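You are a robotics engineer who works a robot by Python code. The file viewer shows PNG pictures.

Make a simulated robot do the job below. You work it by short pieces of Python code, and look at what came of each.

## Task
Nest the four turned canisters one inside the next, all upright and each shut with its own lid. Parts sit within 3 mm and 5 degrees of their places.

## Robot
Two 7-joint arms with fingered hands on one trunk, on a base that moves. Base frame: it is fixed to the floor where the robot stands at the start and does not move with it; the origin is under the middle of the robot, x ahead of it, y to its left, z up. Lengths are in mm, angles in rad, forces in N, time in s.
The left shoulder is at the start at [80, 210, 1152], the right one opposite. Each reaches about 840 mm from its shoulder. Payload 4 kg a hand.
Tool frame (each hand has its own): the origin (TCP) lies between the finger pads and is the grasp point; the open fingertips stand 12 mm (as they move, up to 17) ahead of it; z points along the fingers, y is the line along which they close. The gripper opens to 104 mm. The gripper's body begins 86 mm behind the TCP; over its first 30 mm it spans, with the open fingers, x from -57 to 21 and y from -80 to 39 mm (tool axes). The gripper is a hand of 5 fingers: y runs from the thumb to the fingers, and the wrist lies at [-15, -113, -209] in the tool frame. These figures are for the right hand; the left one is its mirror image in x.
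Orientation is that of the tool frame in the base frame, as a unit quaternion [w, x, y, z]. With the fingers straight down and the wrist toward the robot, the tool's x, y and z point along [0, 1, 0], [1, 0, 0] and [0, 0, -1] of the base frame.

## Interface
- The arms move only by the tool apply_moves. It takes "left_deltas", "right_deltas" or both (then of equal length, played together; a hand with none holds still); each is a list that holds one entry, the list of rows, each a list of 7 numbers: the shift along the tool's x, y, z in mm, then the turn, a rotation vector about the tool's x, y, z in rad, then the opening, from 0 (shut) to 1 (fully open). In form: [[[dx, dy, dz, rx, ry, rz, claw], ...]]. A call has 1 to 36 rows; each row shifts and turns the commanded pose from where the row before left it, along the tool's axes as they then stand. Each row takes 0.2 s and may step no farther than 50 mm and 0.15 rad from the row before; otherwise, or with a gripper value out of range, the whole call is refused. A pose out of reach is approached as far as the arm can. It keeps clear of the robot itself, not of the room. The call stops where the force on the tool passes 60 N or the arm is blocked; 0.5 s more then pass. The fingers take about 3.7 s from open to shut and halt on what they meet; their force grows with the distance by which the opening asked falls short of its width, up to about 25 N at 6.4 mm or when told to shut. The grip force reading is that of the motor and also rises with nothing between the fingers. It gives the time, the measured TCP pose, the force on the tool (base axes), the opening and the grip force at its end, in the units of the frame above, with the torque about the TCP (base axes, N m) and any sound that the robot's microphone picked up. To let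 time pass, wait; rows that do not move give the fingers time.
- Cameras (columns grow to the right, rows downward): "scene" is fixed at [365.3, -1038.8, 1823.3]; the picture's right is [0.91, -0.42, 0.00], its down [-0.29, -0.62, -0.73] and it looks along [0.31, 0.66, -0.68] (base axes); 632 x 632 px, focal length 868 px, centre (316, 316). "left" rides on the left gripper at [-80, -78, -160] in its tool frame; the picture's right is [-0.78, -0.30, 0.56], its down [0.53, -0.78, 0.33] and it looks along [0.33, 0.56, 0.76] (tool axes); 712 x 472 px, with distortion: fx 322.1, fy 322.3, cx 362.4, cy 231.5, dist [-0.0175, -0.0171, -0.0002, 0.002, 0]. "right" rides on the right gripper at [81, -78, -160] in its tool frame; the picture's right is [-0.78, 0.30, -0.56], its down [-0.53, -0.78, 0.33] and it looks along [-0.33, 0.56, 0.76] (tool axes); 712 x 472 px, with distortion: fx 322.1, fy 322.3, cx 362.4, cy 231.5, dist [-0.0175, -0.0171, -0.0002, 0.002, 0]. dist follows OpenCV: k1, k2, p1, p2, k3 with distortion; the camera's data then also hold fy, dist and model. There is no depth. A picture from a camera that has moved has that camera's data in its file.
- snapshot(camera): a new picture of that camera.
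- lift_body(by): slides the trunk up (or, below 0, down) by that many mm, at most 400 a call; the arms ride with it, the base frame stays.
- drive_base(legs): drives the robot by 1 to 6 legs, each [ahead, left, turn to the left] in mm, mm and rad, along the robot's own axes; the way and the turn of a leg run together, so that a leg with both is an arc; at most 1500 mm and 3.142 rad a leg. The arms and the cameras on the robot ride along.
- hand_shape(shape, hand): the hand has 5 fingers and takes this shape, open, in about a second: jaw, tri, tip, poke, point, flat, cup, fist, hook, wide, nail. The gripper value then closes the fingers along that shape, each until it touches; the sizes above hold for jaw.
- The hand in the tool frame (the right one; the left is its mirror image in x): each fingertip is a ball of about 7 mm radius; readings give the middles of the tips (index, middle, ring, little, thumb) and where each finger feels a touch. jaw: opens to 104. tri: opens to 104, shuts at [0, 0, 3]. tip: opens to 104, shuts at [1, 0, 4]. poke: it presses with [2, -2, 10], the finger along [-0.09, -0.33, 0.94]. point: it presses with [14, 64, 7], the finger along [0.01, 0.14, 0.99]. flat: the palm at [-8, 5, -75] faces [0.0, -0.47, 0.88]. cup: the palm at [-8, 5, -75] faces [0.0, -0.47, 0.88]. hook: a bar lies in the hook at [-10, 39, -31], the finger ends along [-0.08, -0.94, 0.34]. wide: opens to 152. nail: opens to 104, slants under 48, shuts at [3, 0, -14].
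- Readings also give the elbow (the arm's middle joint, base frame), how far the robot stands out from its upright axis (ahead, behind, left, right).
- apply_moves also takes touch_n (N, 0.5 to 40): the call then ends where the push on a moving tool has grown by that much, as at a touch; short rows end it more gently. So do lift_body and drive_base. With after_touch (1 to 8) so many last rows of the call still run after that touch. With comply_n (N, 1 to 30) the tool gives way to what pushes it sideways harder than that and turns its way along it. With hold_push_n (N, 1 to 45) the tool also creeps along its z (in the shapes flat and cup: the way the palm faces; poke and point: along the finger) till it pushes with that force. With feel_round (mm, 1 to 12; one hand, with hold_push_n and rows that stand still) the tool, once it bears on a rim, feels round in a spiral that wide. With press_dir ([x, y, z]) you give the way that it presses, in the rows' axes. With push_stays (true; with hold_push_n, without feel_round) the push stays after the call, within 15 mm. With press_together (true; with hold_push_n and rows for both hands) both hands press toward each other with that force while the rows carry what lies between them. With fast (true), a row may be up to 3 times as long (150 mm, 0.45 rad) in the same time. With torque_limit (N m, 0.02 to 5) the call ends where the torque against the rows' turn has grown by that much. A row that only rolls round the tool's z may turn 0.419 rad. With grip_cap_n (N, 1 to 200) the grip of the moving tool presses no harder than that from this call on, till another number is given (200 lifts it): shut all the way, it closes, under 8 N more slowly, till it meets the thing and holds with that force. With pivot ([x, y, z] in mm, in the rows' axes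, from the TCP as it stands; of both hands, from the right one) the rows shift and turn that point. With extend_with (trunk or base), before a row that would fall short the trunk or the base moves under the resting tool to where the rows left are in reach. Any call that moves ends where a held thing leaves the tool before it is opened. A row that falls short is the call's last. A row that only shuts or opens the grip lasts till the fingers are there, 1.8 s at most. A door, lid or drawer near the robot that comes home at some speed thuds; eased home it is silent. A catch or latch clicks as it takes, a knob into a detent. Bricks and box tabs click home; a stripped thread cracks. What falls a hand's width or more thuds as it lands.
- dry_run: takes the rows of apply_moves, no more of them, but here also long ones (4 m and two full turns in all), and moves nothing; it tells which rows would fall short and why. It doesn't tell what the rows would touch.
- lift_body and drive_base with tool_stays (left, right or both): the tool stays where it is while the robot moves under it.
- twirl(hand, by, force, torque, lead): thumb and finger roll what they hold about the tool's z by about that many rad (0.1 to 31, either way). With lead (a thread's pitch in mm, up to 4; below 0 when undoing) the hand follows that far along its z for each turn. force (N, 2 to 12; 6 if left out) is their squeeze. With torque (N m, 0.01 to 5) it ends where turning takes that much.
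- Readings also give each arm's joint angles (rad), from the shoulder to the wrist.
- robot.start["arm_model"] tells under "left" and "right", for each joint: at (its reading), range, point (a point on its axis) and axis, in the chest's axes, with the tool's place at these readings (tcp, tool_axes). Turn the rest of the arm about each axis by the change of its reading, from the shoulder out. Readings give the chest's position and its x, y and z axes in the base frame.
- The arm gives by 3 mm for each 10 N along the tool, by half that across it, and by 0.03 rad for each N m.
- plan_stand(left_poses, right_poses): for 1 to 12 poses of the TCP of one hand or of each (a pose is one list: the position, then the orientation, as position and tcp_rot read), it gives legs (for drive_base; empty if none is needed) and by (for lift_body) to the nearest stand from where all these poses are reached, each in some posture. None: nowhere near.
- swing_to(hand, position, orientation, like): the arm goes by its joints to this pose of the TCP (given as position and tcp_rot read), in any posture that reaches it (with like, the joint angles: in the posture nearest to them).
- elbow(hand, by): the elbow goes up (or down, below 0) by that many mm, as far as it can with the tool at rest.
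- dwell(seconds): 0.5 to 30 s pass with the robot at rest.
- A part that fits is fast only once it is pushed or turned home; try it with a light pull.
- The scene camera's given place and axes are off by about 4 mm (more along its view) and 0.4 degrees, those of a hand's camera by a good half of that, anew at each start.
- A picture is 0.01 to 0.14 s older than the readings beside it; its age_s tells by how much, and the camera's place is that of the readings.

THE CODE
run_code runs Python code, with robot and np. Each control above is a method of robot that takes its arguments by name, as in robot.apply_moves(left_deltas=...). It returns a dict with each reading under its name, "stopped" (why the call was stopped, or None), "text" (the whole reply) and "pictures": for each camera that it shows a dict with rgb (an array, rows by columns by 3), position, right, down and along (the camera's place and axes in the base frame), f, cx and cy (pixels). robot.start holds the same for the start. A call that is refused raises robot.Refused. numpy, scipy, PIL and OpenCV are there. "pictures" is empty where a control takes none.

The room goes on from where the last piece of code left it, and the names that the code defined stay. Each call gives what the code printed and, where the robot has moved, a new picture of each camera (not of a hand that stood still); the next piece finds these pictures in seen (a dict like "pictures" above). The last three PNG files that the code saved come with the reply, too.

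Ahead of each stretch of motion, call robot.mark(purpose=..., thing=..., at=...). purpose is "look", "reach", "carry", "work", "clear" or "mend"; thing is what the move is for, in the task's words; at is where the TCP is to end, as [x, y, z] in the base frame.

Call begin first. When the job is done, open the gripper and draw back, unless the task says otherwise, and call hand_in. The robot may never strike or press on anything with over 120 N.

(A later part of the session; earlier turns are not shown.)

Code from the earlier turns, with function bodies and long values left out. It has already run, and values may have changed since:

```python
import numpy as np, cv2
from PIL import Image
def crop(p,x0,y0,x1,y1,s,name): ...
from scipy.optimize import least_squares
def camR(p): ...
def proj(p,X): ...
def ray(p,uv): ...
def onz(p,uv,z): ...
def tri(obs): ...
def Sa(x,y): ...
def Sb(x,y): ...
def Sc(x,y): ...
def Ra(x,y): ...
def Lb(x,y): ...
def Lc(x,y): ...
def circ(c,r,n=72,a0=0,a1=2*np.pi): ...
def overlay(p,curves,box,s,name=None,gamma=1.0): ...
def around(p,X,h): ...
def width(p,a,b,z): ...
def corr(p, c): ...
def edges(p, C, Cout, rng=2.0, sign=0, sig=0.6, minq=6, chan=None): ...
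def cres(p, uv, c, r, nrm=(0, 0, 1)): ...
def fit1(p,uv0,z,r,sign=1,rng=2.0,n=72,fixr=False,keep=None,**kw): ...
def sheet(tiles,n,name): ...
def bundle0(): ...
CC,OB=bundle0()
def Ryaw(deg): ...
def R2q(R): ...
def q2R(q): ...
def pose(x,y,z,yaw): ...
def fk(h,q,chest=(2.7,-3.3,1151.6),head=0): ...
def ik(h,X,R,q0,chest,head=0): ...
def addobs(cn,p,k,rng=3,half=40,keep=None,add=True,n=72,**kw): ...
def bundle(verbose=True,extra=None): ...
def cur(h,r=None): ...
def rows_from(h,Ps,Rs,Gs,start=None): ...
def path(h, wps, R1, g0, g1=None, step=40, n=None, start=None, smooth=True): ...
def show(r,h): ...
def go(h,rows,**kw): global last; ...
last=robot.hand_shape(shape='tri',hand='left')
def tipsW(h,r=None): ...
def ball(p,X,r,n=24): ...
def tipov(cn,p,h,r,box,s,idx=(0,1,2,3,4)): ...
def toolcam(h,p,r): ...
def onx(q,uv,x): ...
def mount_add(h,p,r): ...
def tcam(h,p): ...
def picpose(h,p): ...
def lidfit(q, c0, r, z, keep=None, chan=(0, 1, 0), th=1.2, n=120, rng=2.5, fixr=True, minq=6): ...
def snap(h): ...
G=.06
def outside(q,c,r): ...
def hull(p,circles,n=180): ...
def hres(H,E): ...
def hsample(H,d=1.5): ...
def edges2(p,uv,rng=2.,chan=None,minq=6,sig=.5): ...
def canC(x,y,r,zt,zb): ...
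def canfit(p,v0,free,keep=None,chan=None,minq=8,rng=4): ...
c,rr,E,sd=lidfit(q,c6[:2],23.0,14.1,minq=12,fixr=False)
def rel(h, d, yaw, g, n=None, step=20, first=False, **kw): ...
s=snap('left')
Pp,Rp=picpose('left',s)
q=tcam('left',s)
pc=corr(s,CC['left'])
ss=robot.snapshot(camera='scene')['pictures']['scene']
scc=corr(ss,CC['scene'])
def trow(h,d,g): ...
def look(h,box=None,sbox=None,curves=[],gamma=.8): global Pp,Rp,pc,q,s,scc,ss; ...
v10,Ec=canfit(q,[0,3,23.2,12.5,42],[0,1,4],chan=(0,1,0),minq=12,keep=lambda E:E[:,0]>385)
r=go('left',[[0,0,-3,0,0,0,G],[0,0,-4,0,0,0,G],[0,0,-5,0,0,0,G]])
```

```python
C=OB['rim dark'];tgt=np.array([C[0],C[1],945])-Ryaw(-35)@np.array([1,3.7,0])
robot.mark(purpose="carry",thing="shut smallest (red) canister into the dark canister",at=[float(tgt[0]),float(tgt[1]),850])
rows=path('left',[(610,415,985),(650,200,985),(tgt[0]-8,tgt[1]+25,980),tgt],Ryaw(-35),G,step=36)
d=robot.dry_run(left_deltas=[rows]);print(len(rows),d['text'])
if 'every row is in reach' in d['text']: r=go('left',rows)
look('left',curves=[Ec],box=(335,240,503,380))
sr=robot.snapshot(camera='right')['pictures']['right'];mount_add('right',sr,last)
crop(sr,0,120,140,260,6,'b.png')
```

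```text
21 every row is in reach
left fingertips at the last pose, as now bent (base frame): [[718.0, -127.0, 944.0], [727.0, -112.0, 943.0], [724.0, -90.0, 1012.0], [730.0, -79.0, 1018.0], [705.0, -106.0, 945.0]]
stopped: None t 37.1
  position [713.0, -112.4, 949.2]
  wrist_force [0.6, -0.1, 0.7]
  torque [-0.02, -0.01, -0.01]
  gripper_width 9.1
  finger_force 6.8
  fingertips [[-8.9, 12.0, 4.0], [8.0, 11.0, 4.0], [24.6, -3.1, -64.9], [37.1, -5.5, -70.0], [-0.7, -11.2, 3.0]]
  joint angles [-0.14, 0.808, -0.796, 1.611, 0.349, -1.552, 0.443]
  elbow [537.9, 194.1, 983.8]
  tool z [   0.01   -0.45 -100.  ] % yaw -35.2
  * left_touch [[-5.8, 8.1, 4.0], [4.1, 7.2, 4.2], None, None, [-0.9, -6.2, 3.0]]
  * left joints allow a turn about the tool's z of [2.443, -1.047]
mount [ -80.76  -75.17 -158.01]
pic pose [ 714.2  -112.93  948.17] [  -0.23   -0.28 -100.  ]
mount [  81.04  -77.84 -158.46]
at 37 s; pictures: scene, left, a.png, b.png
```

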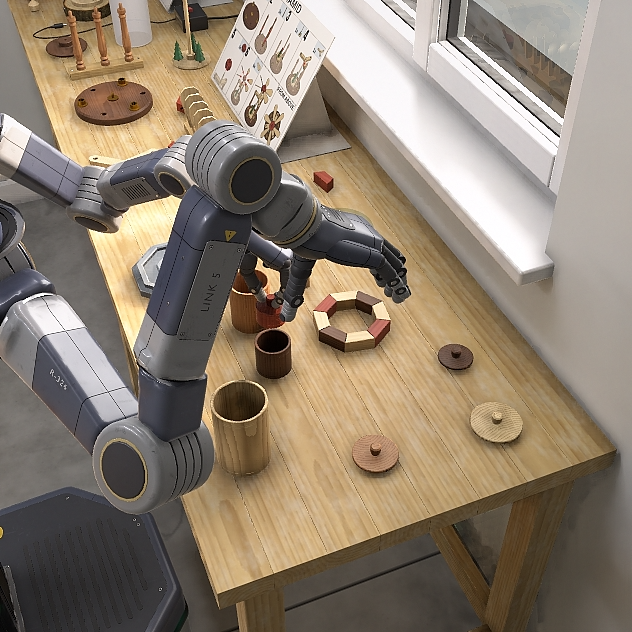

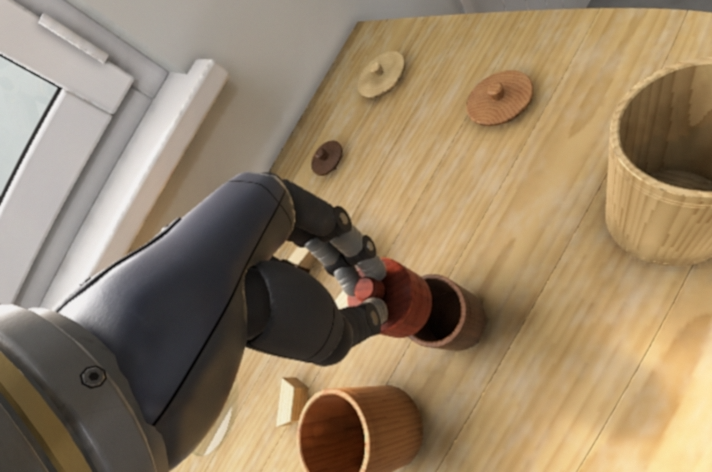

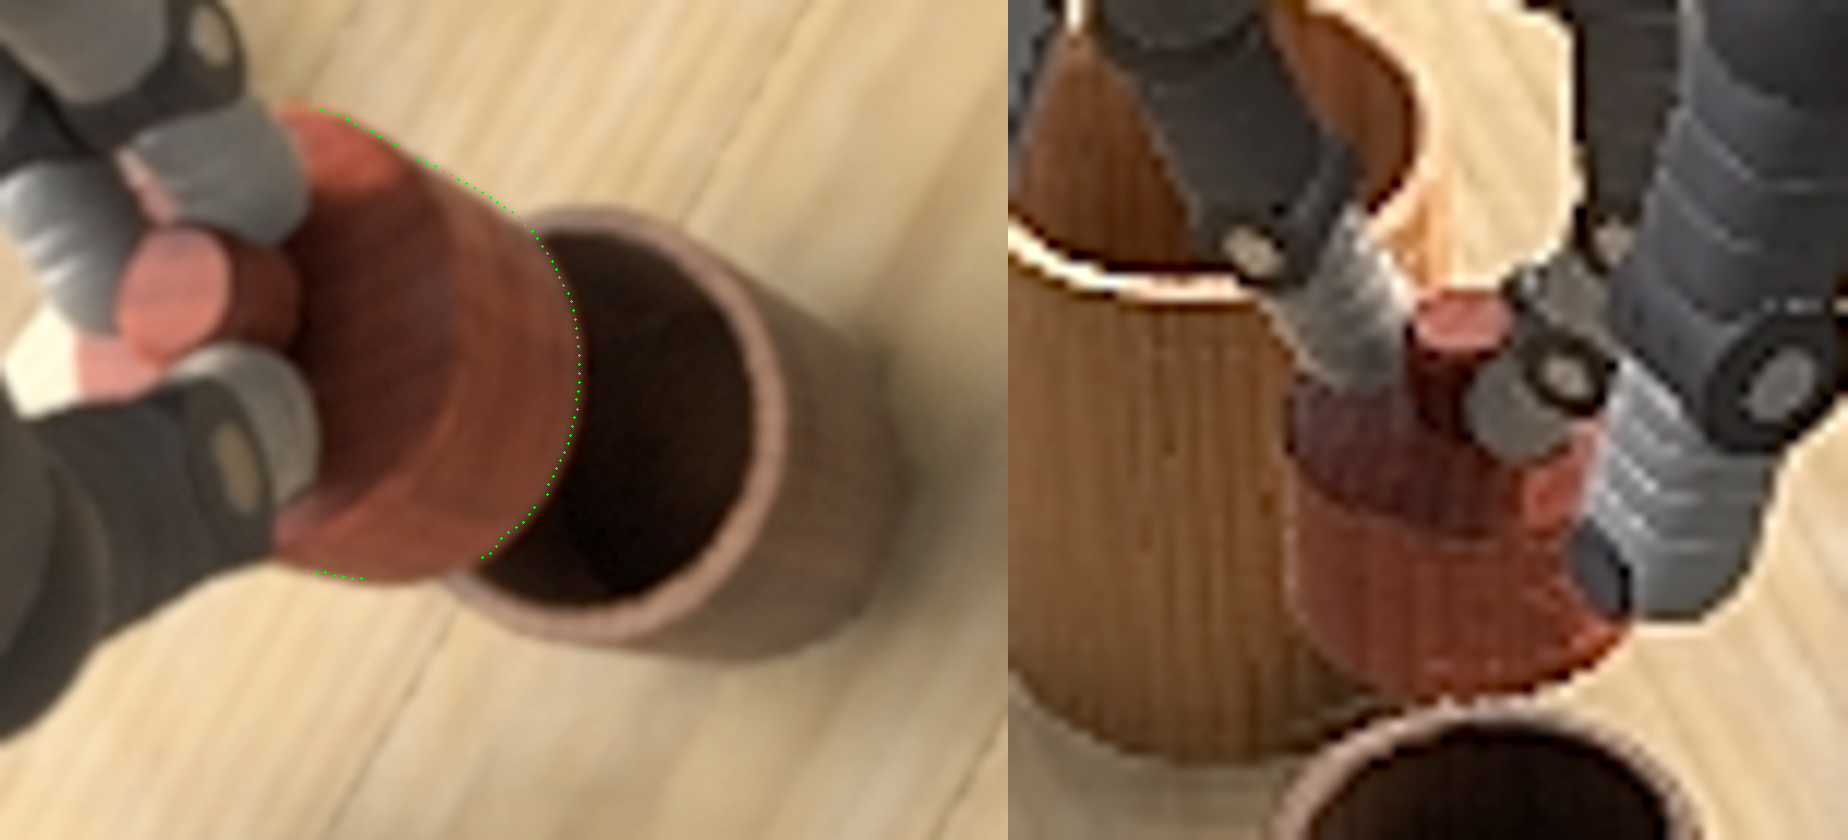

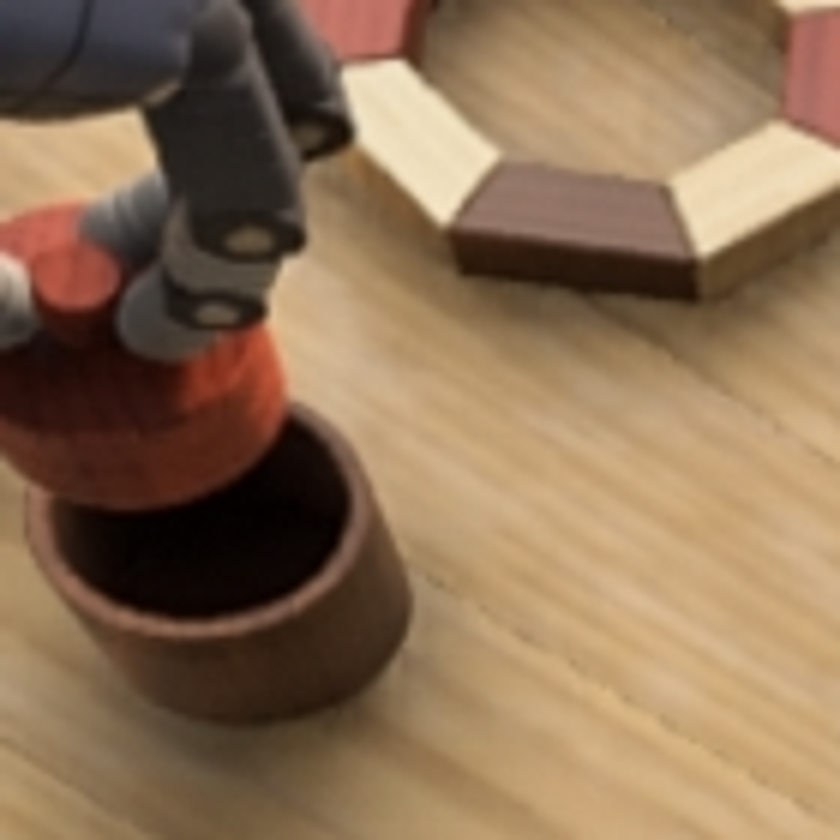

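```python
def arcfit(p,c0,r,half=80,chan=None,sign=0,minq=5,rng=3,keep=None,free_r=False,n=144):
    # fit the arc of a level circle that faces the camera
    c=np.array(c0,float)
    for it in range(3):
        C=circ(c,r,n);E,idx,Q=edges(p,C,circ(c,r+1,n),rng if it==0 else 1.5,sign,chan=chan,minq=minq)
        d=p['position'][:2]-c[:2];d/=np.linalg.norm(d)
        m=((C[idx,:2]-c[:2])@d)/r>np.cos(np.radians(half));E=E[m]
        if keep is not None: E=E[keep(E)]
        f=least_squares(lambda v:cres(p,E,[v[0],v[1],c[2]],v[2] if free_r else r),[c[0],c[1],r],loss='cauchy',f_scale=.3);c[:2]=f.x[:2]
        if free_r: r=f.x[2]
    ok=abs(f.fun)<.7;print('  arc',c,round(r,2),ok.sum(),f.fun[ok].std().round(2));return c,E[ok]
def outhull(p,circles,m=2.5):
    H=hull(p,circles);return lambda E:hres(H,E)>m
def offsets(cams,foot,rf,top,rim,rr,half=(85,180),tile=60):
    # foot of the held thing against the rim, in each camera; then solve for the height too
    A=[];b=[];T=[]
    for nme,p,w in cams:
        print(nme);c1,E1=arcfit(p,foot,rf,half[0])
        c2,E2=arcfit(p,rim,rr,half[1],sign=1,keep=outhull(p,[circ(c1,rf),circ(c1+[0,0,top],rf)]))
        k=(c1-p['position'])[:2]/(c1-p['position'])[2]
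        print('  need shift',(c2-c1)[:2],'slope',k)
        A+= [w*np.array([1,0,k[0]]),w*np.array([0,1,k[1]])];b+=list(w*(c2-c1)[:2])
        hh=int(1.7*rr*p['f']/np.linalg.norm(c2-p['position']))+8
        T.append(cv2.resize(overlay(p,[E1,E2],around(p,(c1+c2)/2,hh),max(2,300//hh),gamma=.75),(600,600)))
    A.append([0,0,.3]);b.append(0)
    x=np.linalg.lstsq(np.array(A),np.array(b),rcond=None)[0];print('shift, dz',x);sheet(T,len(T),'b.png');return x
foot=Pp+Rp@np.array([.7,3.6,41.5]);print(foot)
src=corr(sr,CC['right'])
x=offsets([('left',pc,1),('scene',scc,.6),('right',src,.8)],foot,23.2,31,OB['rim dark'],25.1)
```

```text
[ 717.45 -114.55  906.67]
left
  arc [ 717.08 -114.64  906.67] 23.2 64 0.2
  arc [ 716.97 -117.77  858.88] 25.1 86 0.21
  need shift [-0.11 -3.13] slope [-0.55 -0.1 ]
scene
  arc [ 716.93 -114.    906.67] 23.2 47 0.19
  arc [ 716.84 -115.98  858.88] 25.1 130 0.19
  need shift [-0.09 -1.98] slope [-0.39 -1.01]
right
  arc [ 717.01 -114.06  906.67] 23.2 62 0.17
  arc [ 716.64 -116.35  858.88] 25.1 92 0.15
  need shift [-0.37 -2.29] slope [-0.25 -0.47]
shift, dz [-0.6  -3.02 -0.95]
at 37 s; pictures: b.png
```

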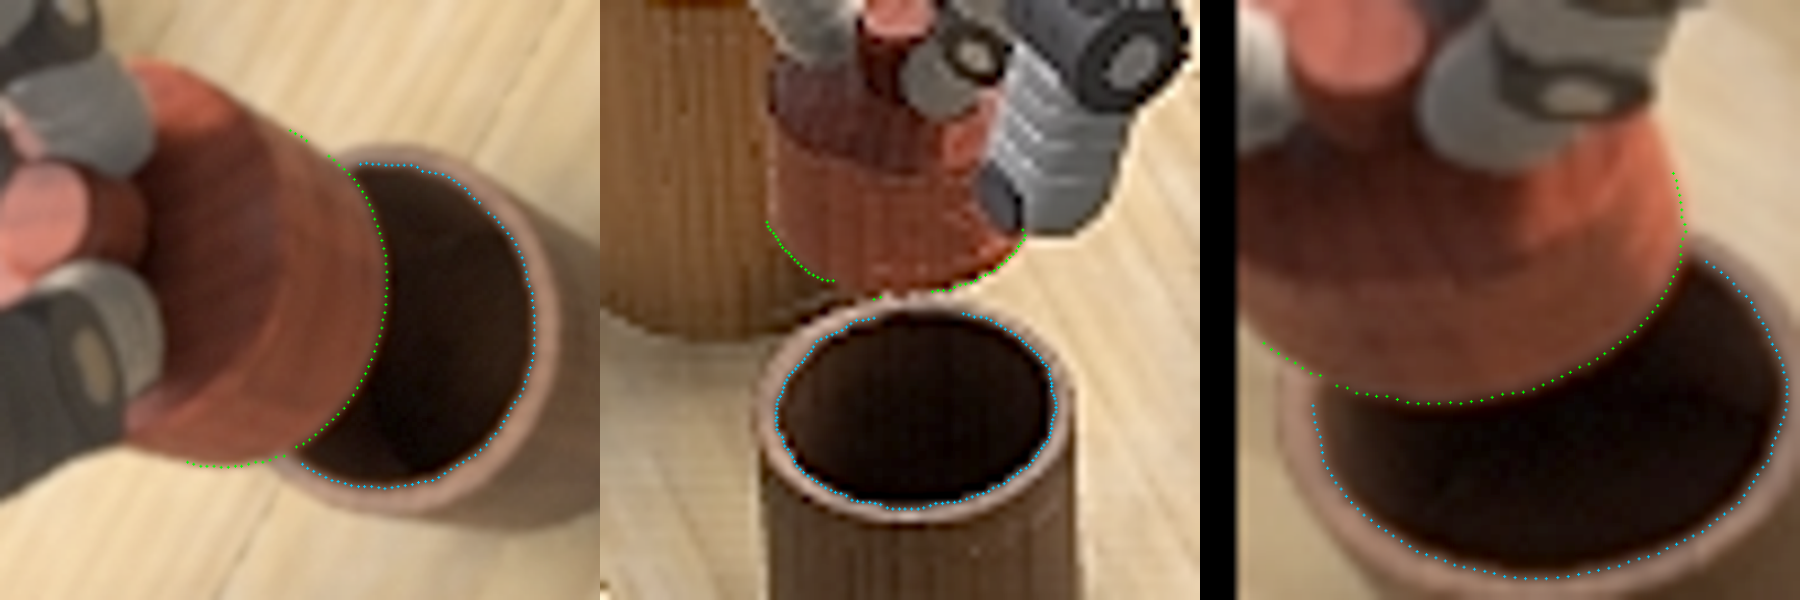

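```python
s11=s
r=rel('left',(-.5,-2.8,-40),-35,G,n=6,first=True)
look('left',curves=[Ec],box=(335,240,503,380))
sr=robot.snapshot(camera='right')['pictures']['right'];src=corr(sr,CC['right'])
foot=Pp+Rp@np.array([.7,3.6,42.3]);print(foot)
x=offsets([('left',pc,1),('scene',scc,.6),('right',src,.8)],foot,23.2,31,OB['rim dark'],25.1)
```

```text
stopped: None t 38.8
  position [713.3, -116.0, 906.7]
  wrist_force [-0.7, 0.2, -0.5]
  torque [0.04, -0.01, -0.01]
  gripper_width 9.1
  finger_force 7.0
  fingertips [[-8.9, 12.0, 4.0], [8.0, 11.0, 4.0], [24.6, -3.1, -64.9], [37.1, -5.5, -70.0], [-0.7, -11.2, 3.0]]
  joint angles [-0.133, 0.723, -0.829, 1.573, 0.286, -1.452, 0.443]
  elbow [518.9, 201.7, 969.6]
  tool z [  -0.18   -0.09 -100.  ] % yaw -34.7
  * left_touch [[-5.3, 7.5, 4.1], [4.3, 6.8, 3.7], None, None, [-0.8, -5.3, 2.6]]
  * left joints allow a turn about the tool's z of [2.269, -1.222]
mount [ -80.29  -77.69 -159.69]
pic pose [ 713.13 -115.23  907.5 ] [  -0.18   -0.06 -100.  ]
[ 716.41 -116.74  865.19]
left
  arc [ 716.45 -116.09  865.19] 23.2 64 0.21
  arc [ 716.52 -116.37  858.88] 25.1 69 0.24
  need shift [ 0.07 -0.28] slope [-0.55 -0.11]
scene
  arc [ 716.41 -117.13  865.19] 23.2 63 0.12
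  arc [ 716.6  -116.18  858.88] 25.1 49 0.1
  need shift [0.19 0.94] slope [-0.37 -0.96]
right
  arc [ 716.19 -116.81  865.19] 23.2 68 0.16
  arc [ 716.31 -116.6   858.88] 25.1 60 0.23
  need shift [0.12 0.21] slope [-0.23 -0.42]
shift, dz [-0.24 -0.21 -0.84]
at 39 s; pictures: scene, left, a.png, b.png
```

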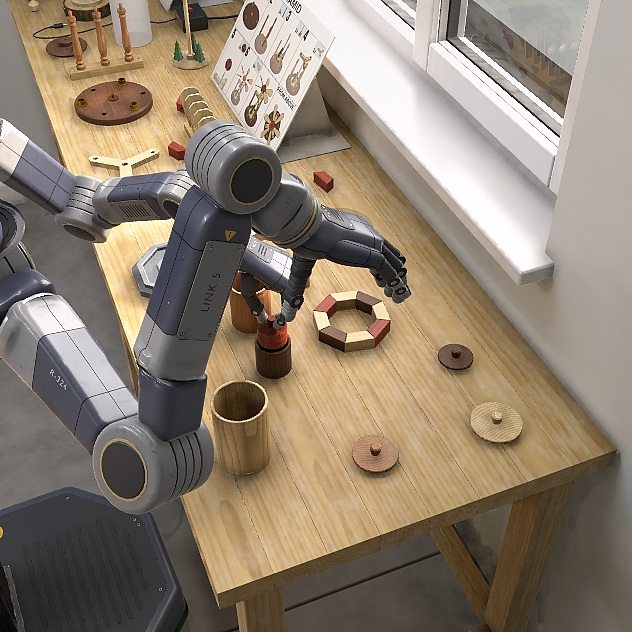

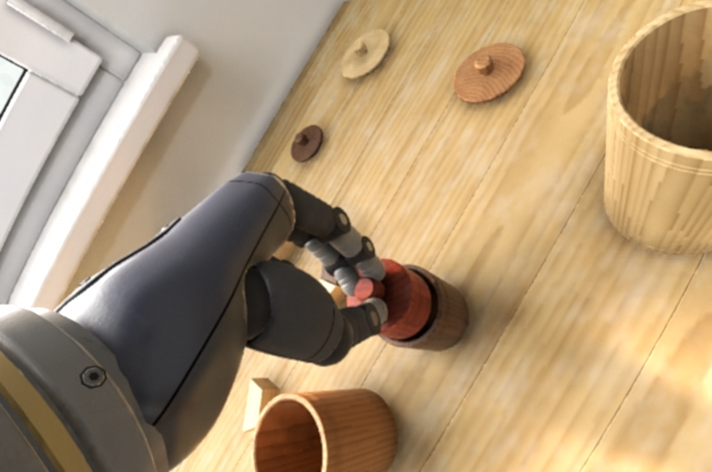

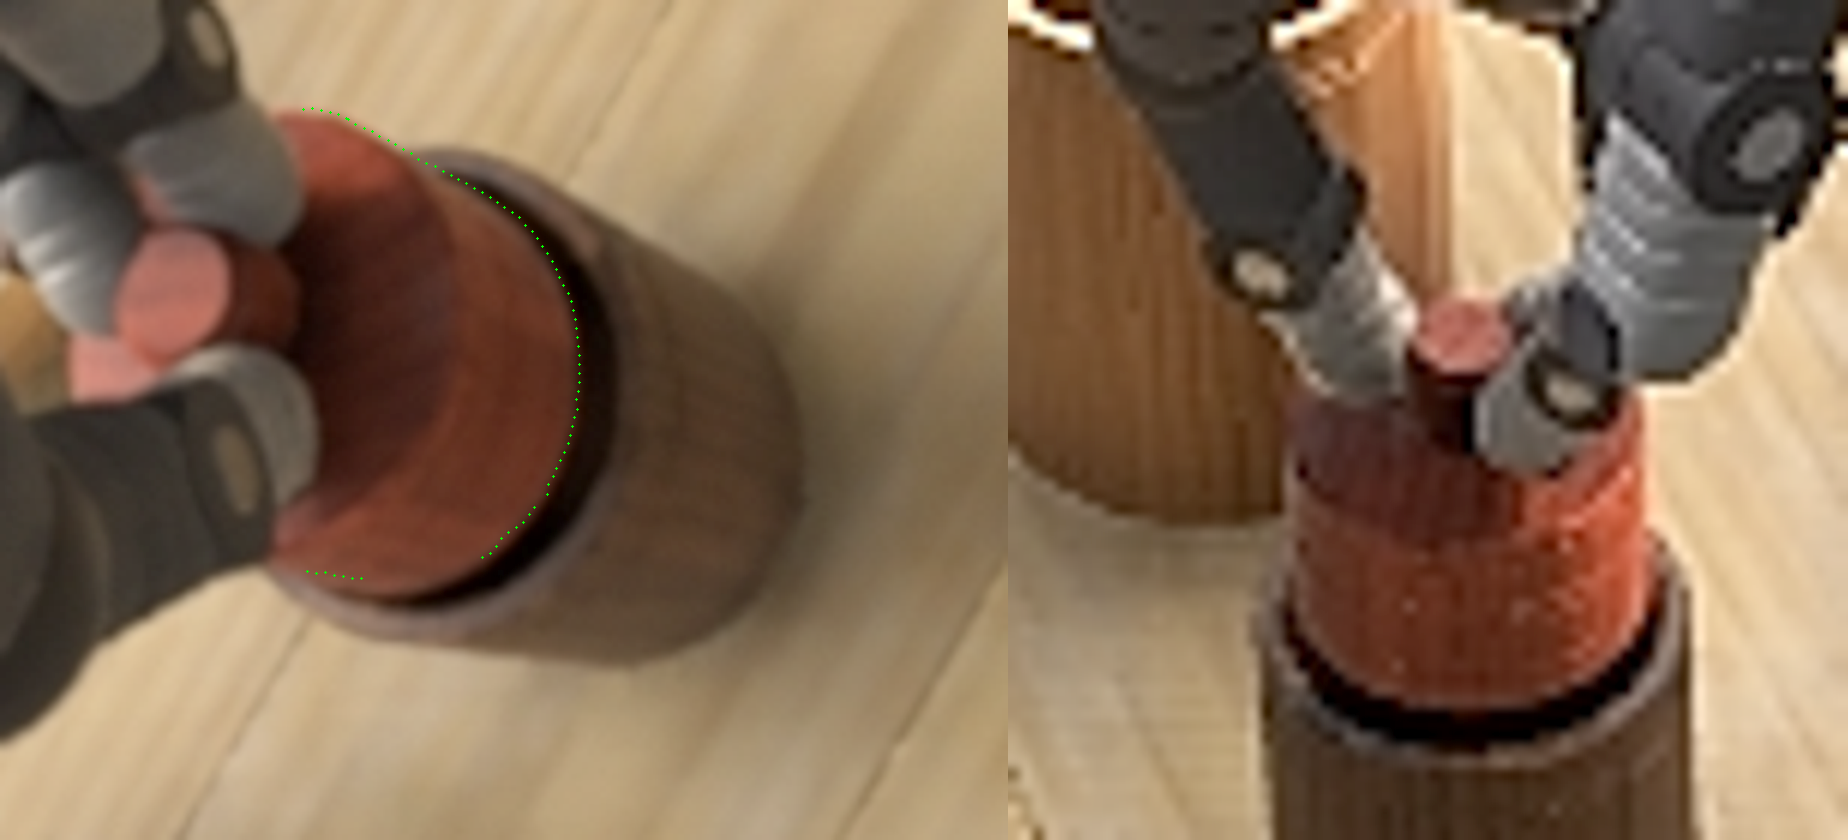

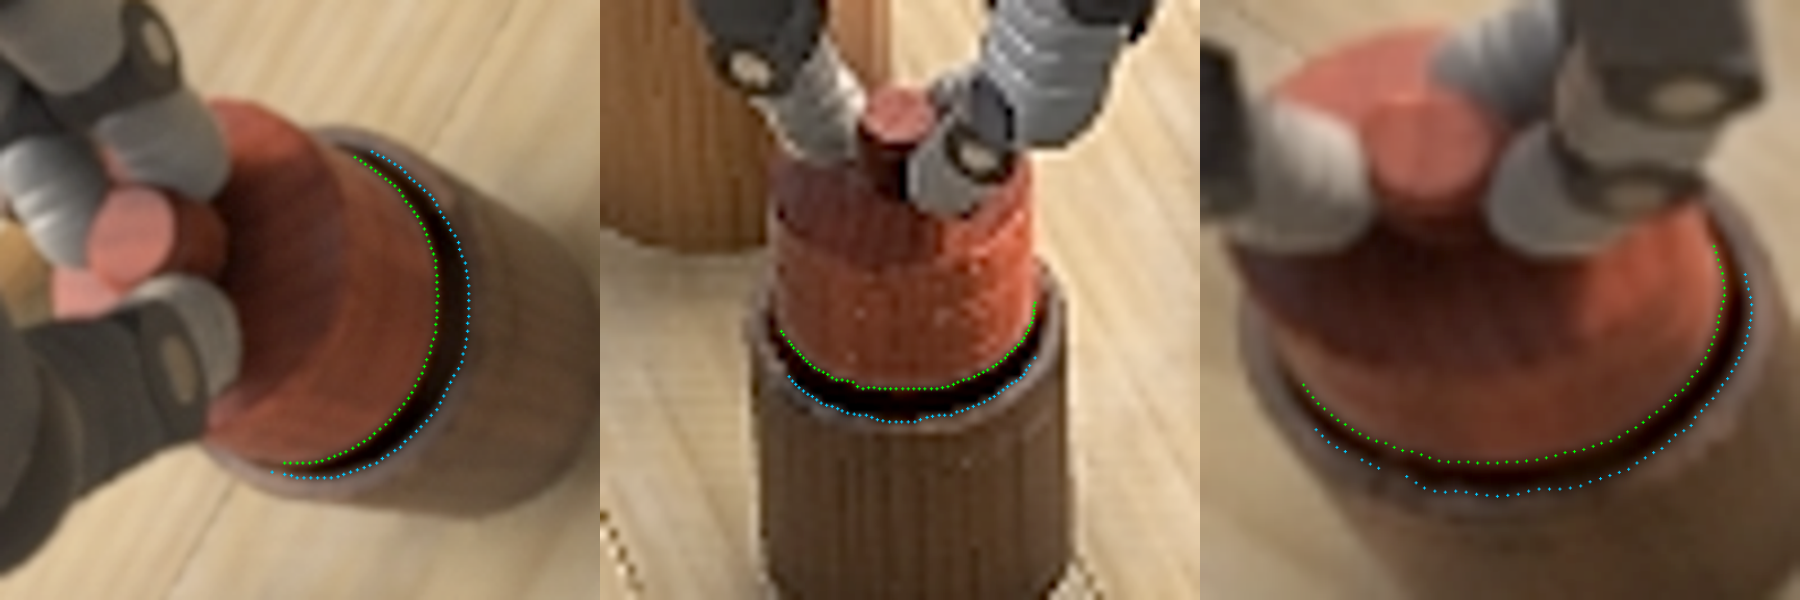

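```python
r=go('left',[[0,0,3,0,0,0,G]]*3+[[0,0,5,0,0,0,G]]*7+[[0,0,1.5,0,0,0,G]]*13,touch_n=2)
look('left',curves=[Ec],box=(305,230,473,370))
sr=robot.snapshot(camera='right')['pictures']['right'];overlay(sr,[],(0,160,90,250),9,'b.png',gamma=.7)
```

```text
stopped: stopped in row 14 (left hand): the force on the tool changed by as much as was asked; the commanded pose now lies on the row's line, as far along as the tool got t 42.2
  position [713.1, -117.4, 860.6]
  wrist_force [-0.6, -0.2, -0.2]
  torque [0.02, 0.01, 0.0]
  gripper_width 9.2
  finger_force 7.9
  fingertips [[-7.8, 11.7, 4.2], [7.7, 10.3, 2.9], [24.6, -3.1, -64.9], [37.1, -5.5, -70.0], [0.0, -12.8, 2.5]]
  joint angles [-0.101, 0.646, -0.883, 1.515, 0.243, -1.326, 0.44]
  elbow [498.6, 207.5, 954.2]
  tool z [  -0.18   -0.09 -100.  ] % yaw -34.7
  * left_touch [[-4.6, 8.7, 4.0], [5.1, 7.1, 3.0], None, None, [-0.9, -5.7, 2.6]]
  * left joints allow a turn about the tool's z of [2.269, -2.269]
  * stopped in row 14 (left hand) the force on the tool changed by as much as was asked; the commanded pose now lies on the row's line, as far along as the tool got
mount [ -79.02  -78.32 -159.49]
pic pose [ 712.79 -115.41  860.92] [  -0.4    -0.09 -100.  ]
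at 42 s; pictures: scene, left, a.png, b.png
```

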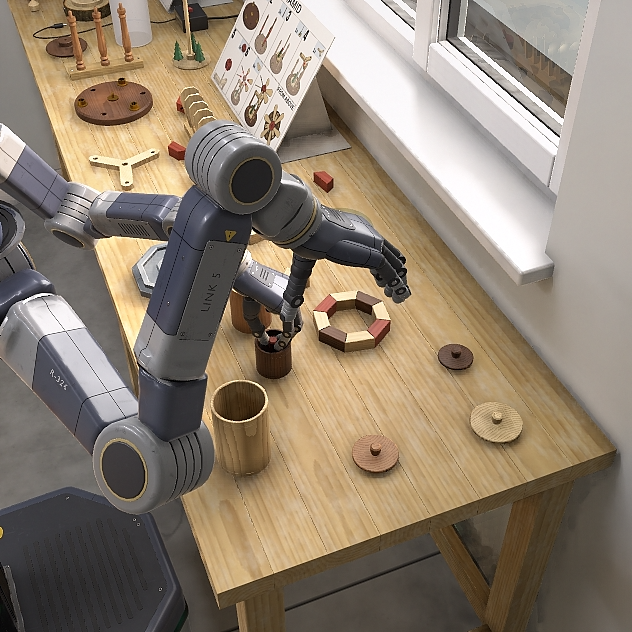

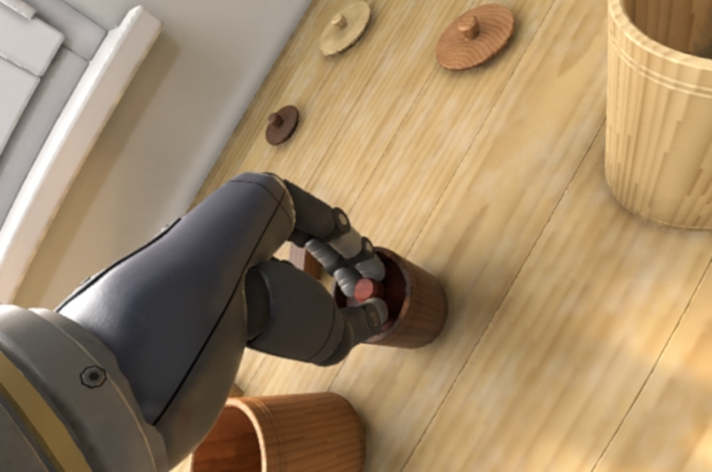

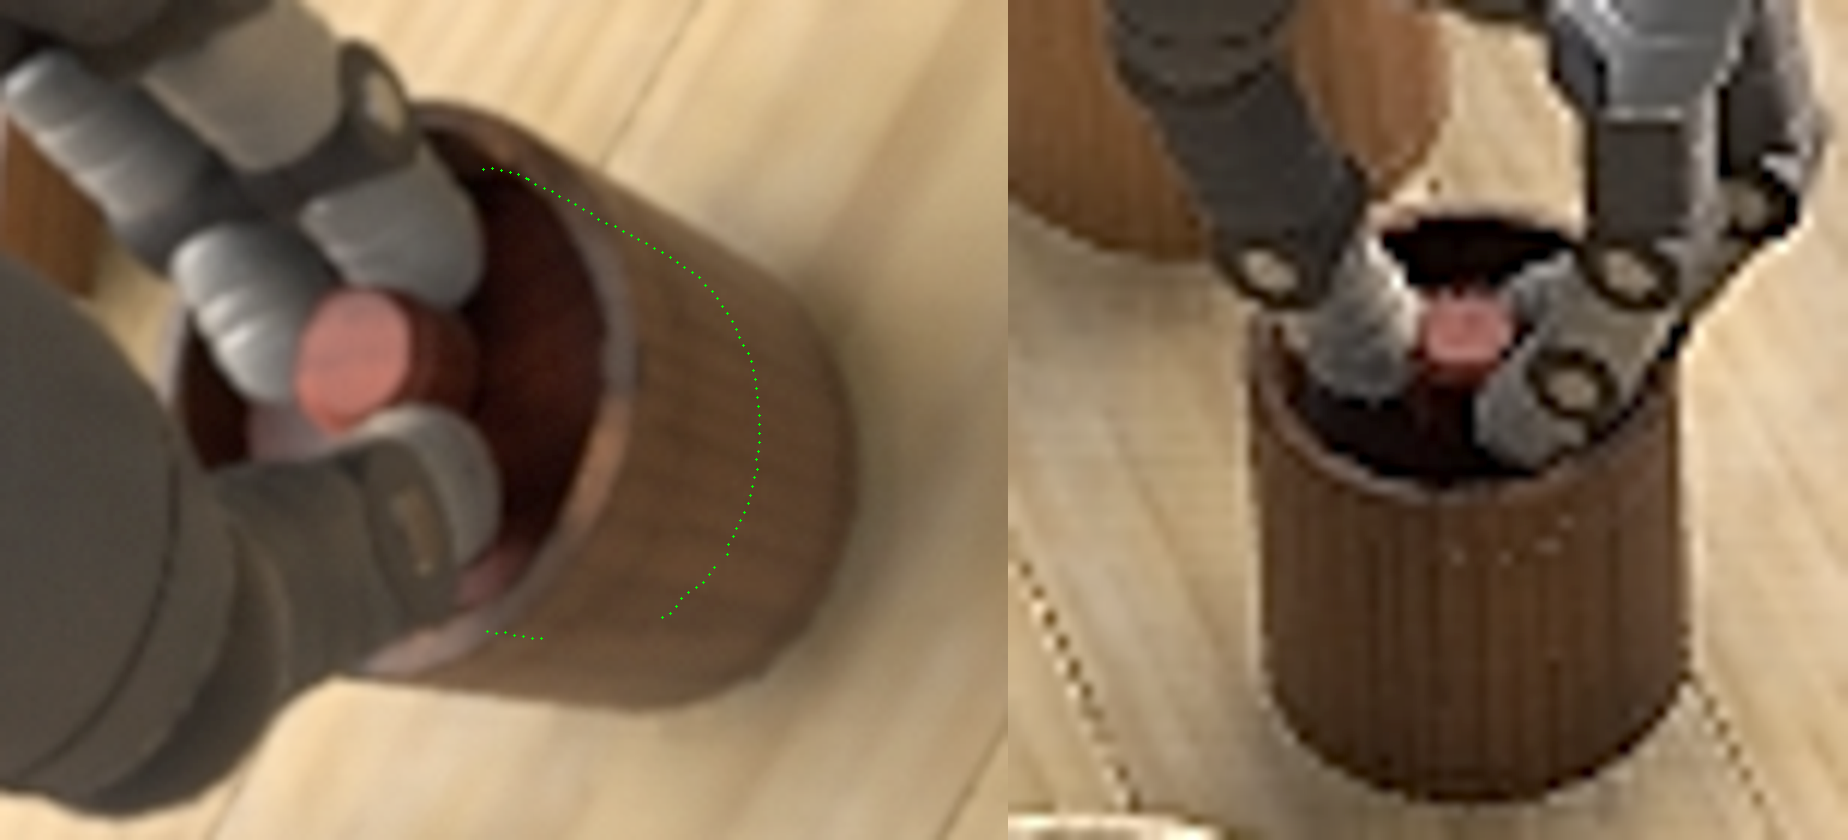

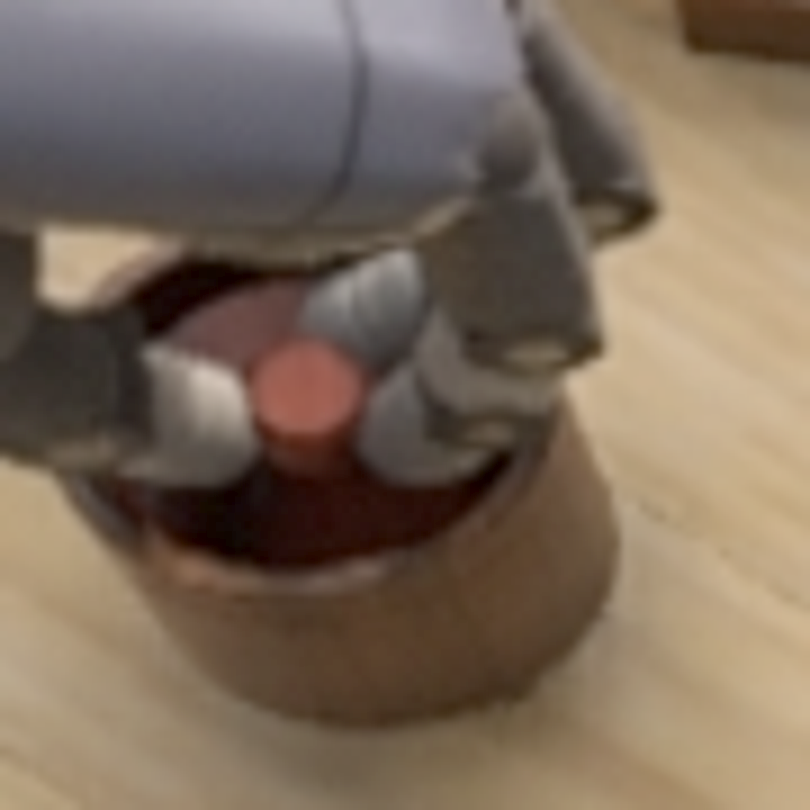

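```python
robot.mark(purpose="clear",thing="shut smallest (red) canister",at=[715,-118,861])
r=go('left',[[0,.6,0,0,0,0,.095],[0,.4,0,0,0,0,.095],[0,.7,0,0,0,0,.135],[0,.5,-.3,0,0,0,.135],[0,0,0,0,0,0,.135]],grip_cap_n=5)
look('left',curves=[],box=(305,230,473,370))
sr=robot.snapshot(camera='right')['pictures']['right'];overlay(sr,[],(0,160,90,250),9,'b.png',gamma=.7)
```

```text
stopped: None t 43.4
  position [712.4, -116.4, 861.5]
  wrist_force [0.1, 0.6, 0.7]
  torque [-0.01, -0.01, 0.03]
  gripper_width 13.9
  finger_force 0.2
  fingertips [[-7.4, 14.0, 4.1], [8.1, 11.6, 2.7], [24.6, -3.1, -64.9], [37.1, -5.5, -70.0], [-0.1, -14.2, 3.4]]
  joint angles [-0.105, 0.649, -0.881, 1.51, 0.246, -1.325, 0.44]
  elbow [503.4, 210.1, 955.7]
  tool z [  -0.18   -0.09 -100.  ] % yaw -34.7
  * left_touch [None, [8.3, 26.2, 3.3], None, None, [0.9, -22.7, 1.7]]
  * left joints allow a turn about the tool's z of [2.094, -2.269]
mount [ -80.86  -75.71 -159.39]
pic pose [ 713.44 -117.34  861.91] [  -0.2    -0.05 -100.  ]
at 43 s; pictures: scene, left, a.png, b.png
```

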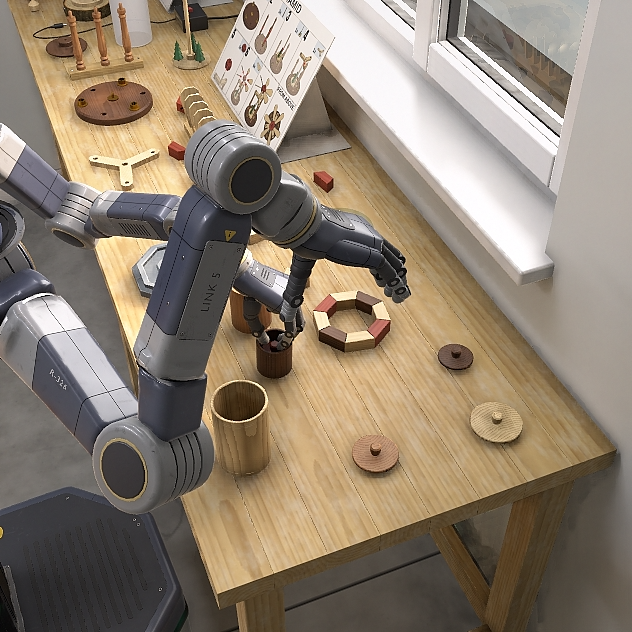

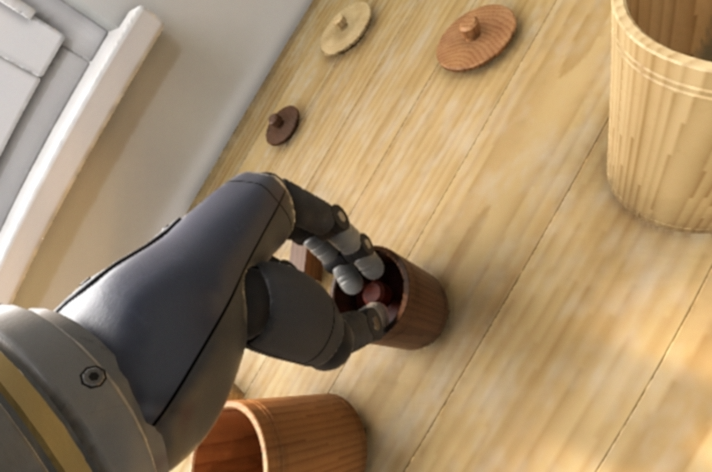

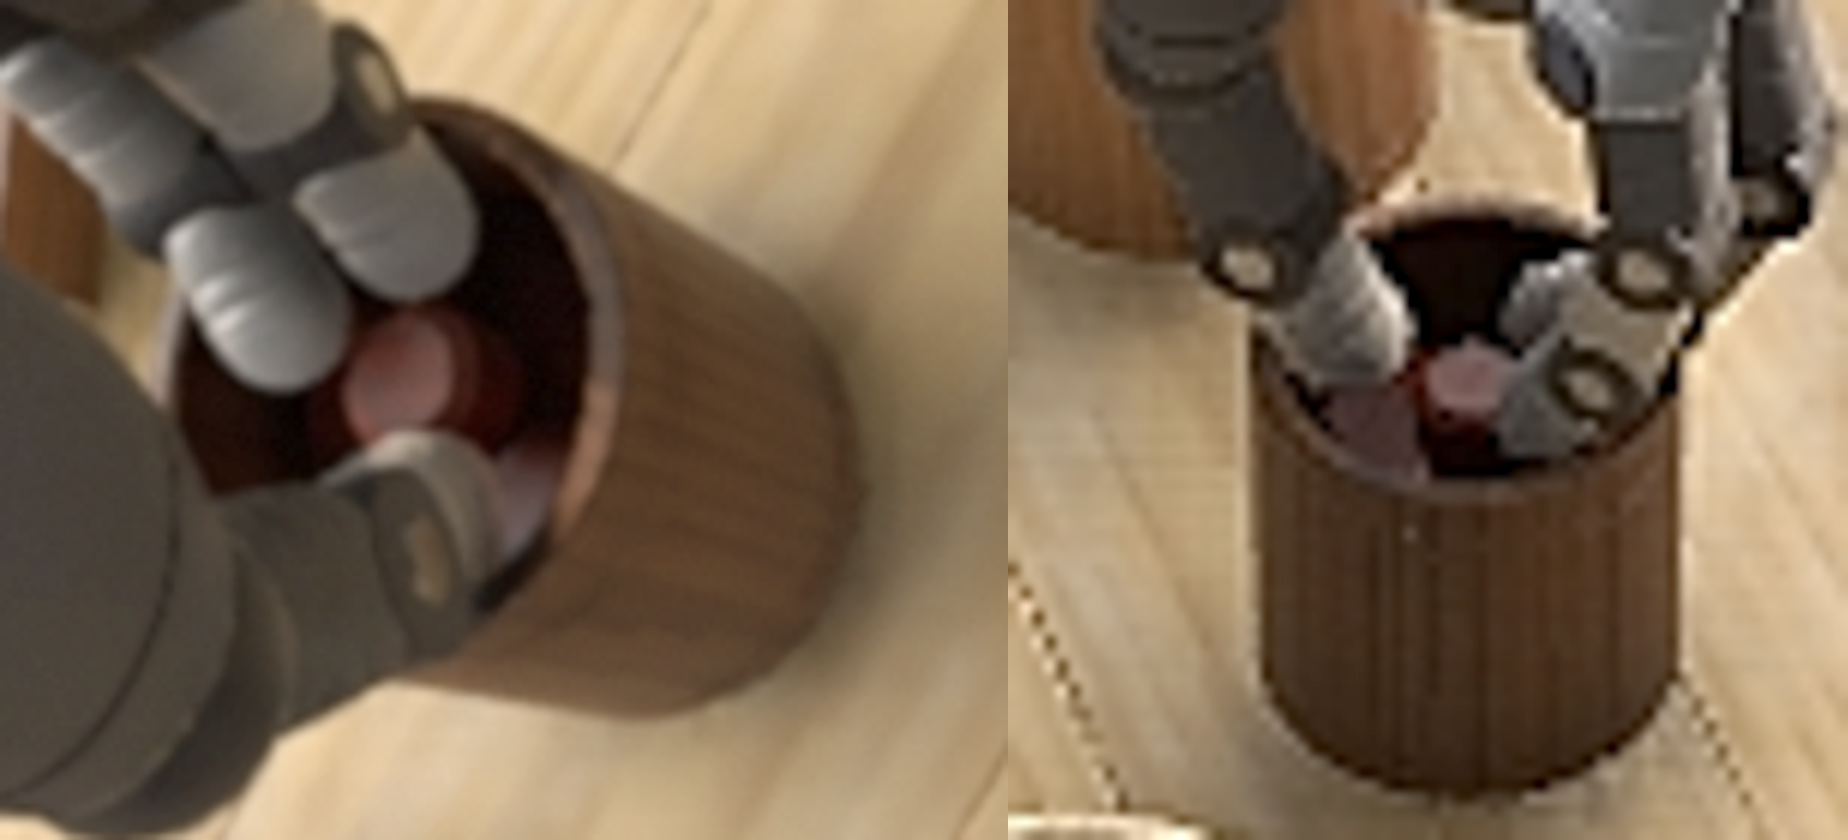

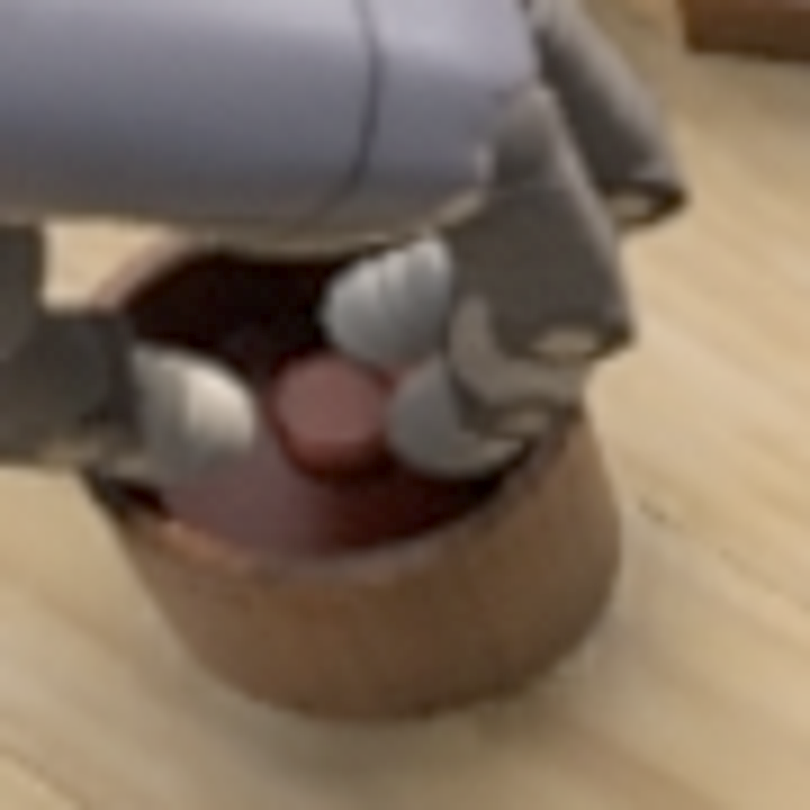

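```python
robot.mark(purpose="clear",thing="dark canister",at=[714,-117,900])
r=go('left',[[0,0,0,0,0,0,.09],[0,0,-4,0,0,0,.09],[0,0,-12,0,0,0,.09],[0,0,-22,0,0,0,.09]])
robot.mark(purpose="reach",thing="lid of the dark canister",at=[990,-228,823])
last=robot.hand_shape(shape='tri',hand='right');show(last,'right')
L=OB['lid dark']
rl=path('left',[(712,-115,1030),(660,260,1020)],Ryaw(-35),.09,n=16)
rr_=path('right',[(L[0]-30,L[1]-20,1020),(L[0]-1,L[1],865)],Ryaw(0),.22,n=16)
d=robot.dry_run(left_deltas=[rl],right_deltas=[rr_]);print(d['text'],max(np.linalg.norm(np.array(rr_)[:,:3],axis=1)))
```

```text
stopped: stopped in row 3 (left hand): the held thing left the tool; the commanded pose is now the measured one t 44.3
  position [714.6, -117.7, 872.0]
  wrist_force [-0.3, -0.2, -0.7]
  torque [-0.02, -0.02, -0.02]
  gripper_width 12.0
  finger_force 3.8
  fingertips [[-8.0, 11.0, 2.3], [9.4, 11.5, 3.1], [25.0, -6.9, -60.5], [37.0, -7.0, -65.6], [-0.1, -10.3, 2.0]]
  joint angles [-0.11, 0.668, -0.873, 1.522, 0.257, -1.351, 0.44]
  elbow [506.2, 207.7, 957.2]
  tool z [  -0.09    0.18 -100.  ] % yaw -34.7
  * left joints allow a turn about the tool's z of [2.269, -2.269]
  * stopped in row 3 (left hand) the held thing left the tool; the commanded pose is now the measured one
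stopped: None t 45.2
  position [682.6, -405.1, 1193.4]
  wrist_force [-0.2, 0.1, 0.2]
  torque [0.02, -0.01, 0.02]
  gripper_width 102.1
  finger_force 0.2
  fingertips [[9.6, 58.3, 3.2], [-8.5, 58.8, 3.9], [-24.9, -8.4, -51.6], [-37.0, -8.5, -55.0], [0.1, -59.4, 1.9]]
  joint angles [1.159, 1.422, -0.499, 1.663, 1.21, -2.014, 0.175]
  elbow [438.6, -486.3, 1140.4]
  tool z [  -0.42    0.14 -100.  ] % yaw 0.2
every row is in reach
left fingertips at the last pose, as now bent (base frame): [[664.0, 249.0, 1017.0], [673.0, 263.0, 1018.0], [670.0, 285.0, 1081.0], [675.0, 295.0, 1086.0], [655.0, 264.0, 1019.0]]
right fingertips at the last pose, as now bent (base frame): [[1047.0, -218.0, 865.0], [1048.0, -236.0, 864.0], [981.0, -252.0, 918.0], [980.0, -264.0, 923.0], [930.0, -227.0, 865.0]] 36.3352349548498
at 45 s; pictures: scene, left
```

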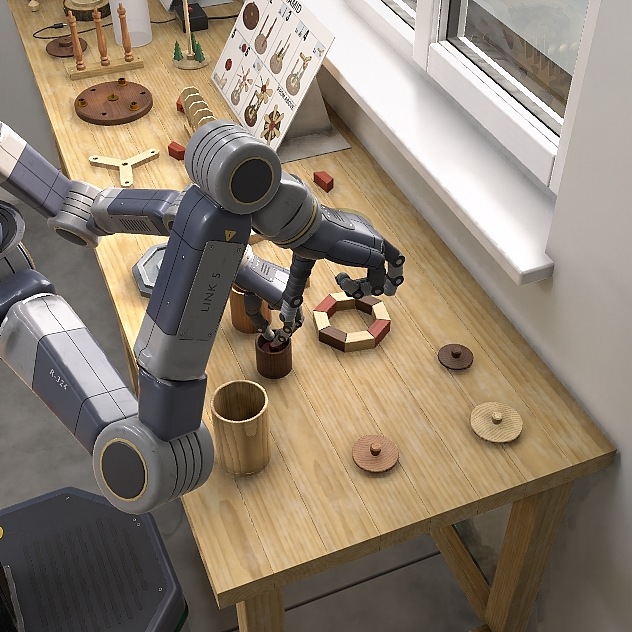

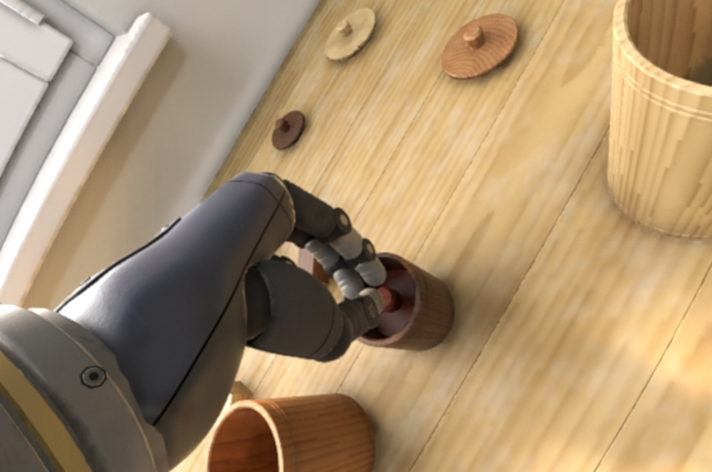

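```python
last=robot.apply_moves(left_deltas=[rl],right_deltas=[rr_]);show(last,'left');show(last,'right')
look('right',box=(255,240,395,380))
sl=snap('left');slc=corr(sl,CC['left'])
overlay(slc,[],around(slc,OB['rim dark'],45),9,'b.png',gamma=.7)
```

```text
stopped: None t 49.5
  position [660.4, 259.6, 1020.2]
  wrist_force [0.3, 0.8, 0.2]
  torque [-0.03, -0.02, 0.03]
  gripper_width 9.6
  finger_force 0.1
  fingertips [[-8.3, 12.8, 3.8], [7.8, 11.6, 3.2], [25.4, -6.7, -55.6], [36.0, -8.9, -62.5], [-1.3, -12.8, 2.4]]
  joint angles [1.204, 0.899, -0.881, 2.053, 1.22, -1.752, -0.155]
  elbow [395.3, 428.1, 1005.2]
  tool z [  -0.18   -0.09 -100.  ] % yaw -34.7
  * left joints allow a turn about the tool's z of [2.618, -1.92]
  * right joints allow a turn about the tool's z of [0.873, -0.524]
stopped: None t 49.5
  position [989.3, -229.0, 867.3]
  wrist_force [0.2, 0.5, -0.5]
  torque [0.0, 0.0, -0.01]
  gripper_width 24.3
  finger_force 0.1
  fingertips [[7.0, 19.2, 4.4], [-9.0, 19.1, 4.0], [-25.5, -7.3, -55.0], [-36.1, -7.7, -62.1], [-0.3, -19.2, 3.0]]
  joint angles [0.346, 1.183, -1.077, 0.632, 0.796, -0.89, 0.26]
  elbow [581.7, -319.8, 1078.6]
  tool z [   0.28   -0.28 -100.  ] % yaw 0.2
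  * left joints allow a turn about the tool's z of [2.618, -1.92]
  * right joints allow a turn about the tool's z of [0.873, -0.524]
mount [  81.97  -77.92 -158.85]
pic pose [ 988.8  -228.59  867.28] [  -0.03   -0.31 -100.  ]
mount [ -80.77  -76.62 -159.39]
at 49 s; pictures: scene, right, left, a.png, b.png
```

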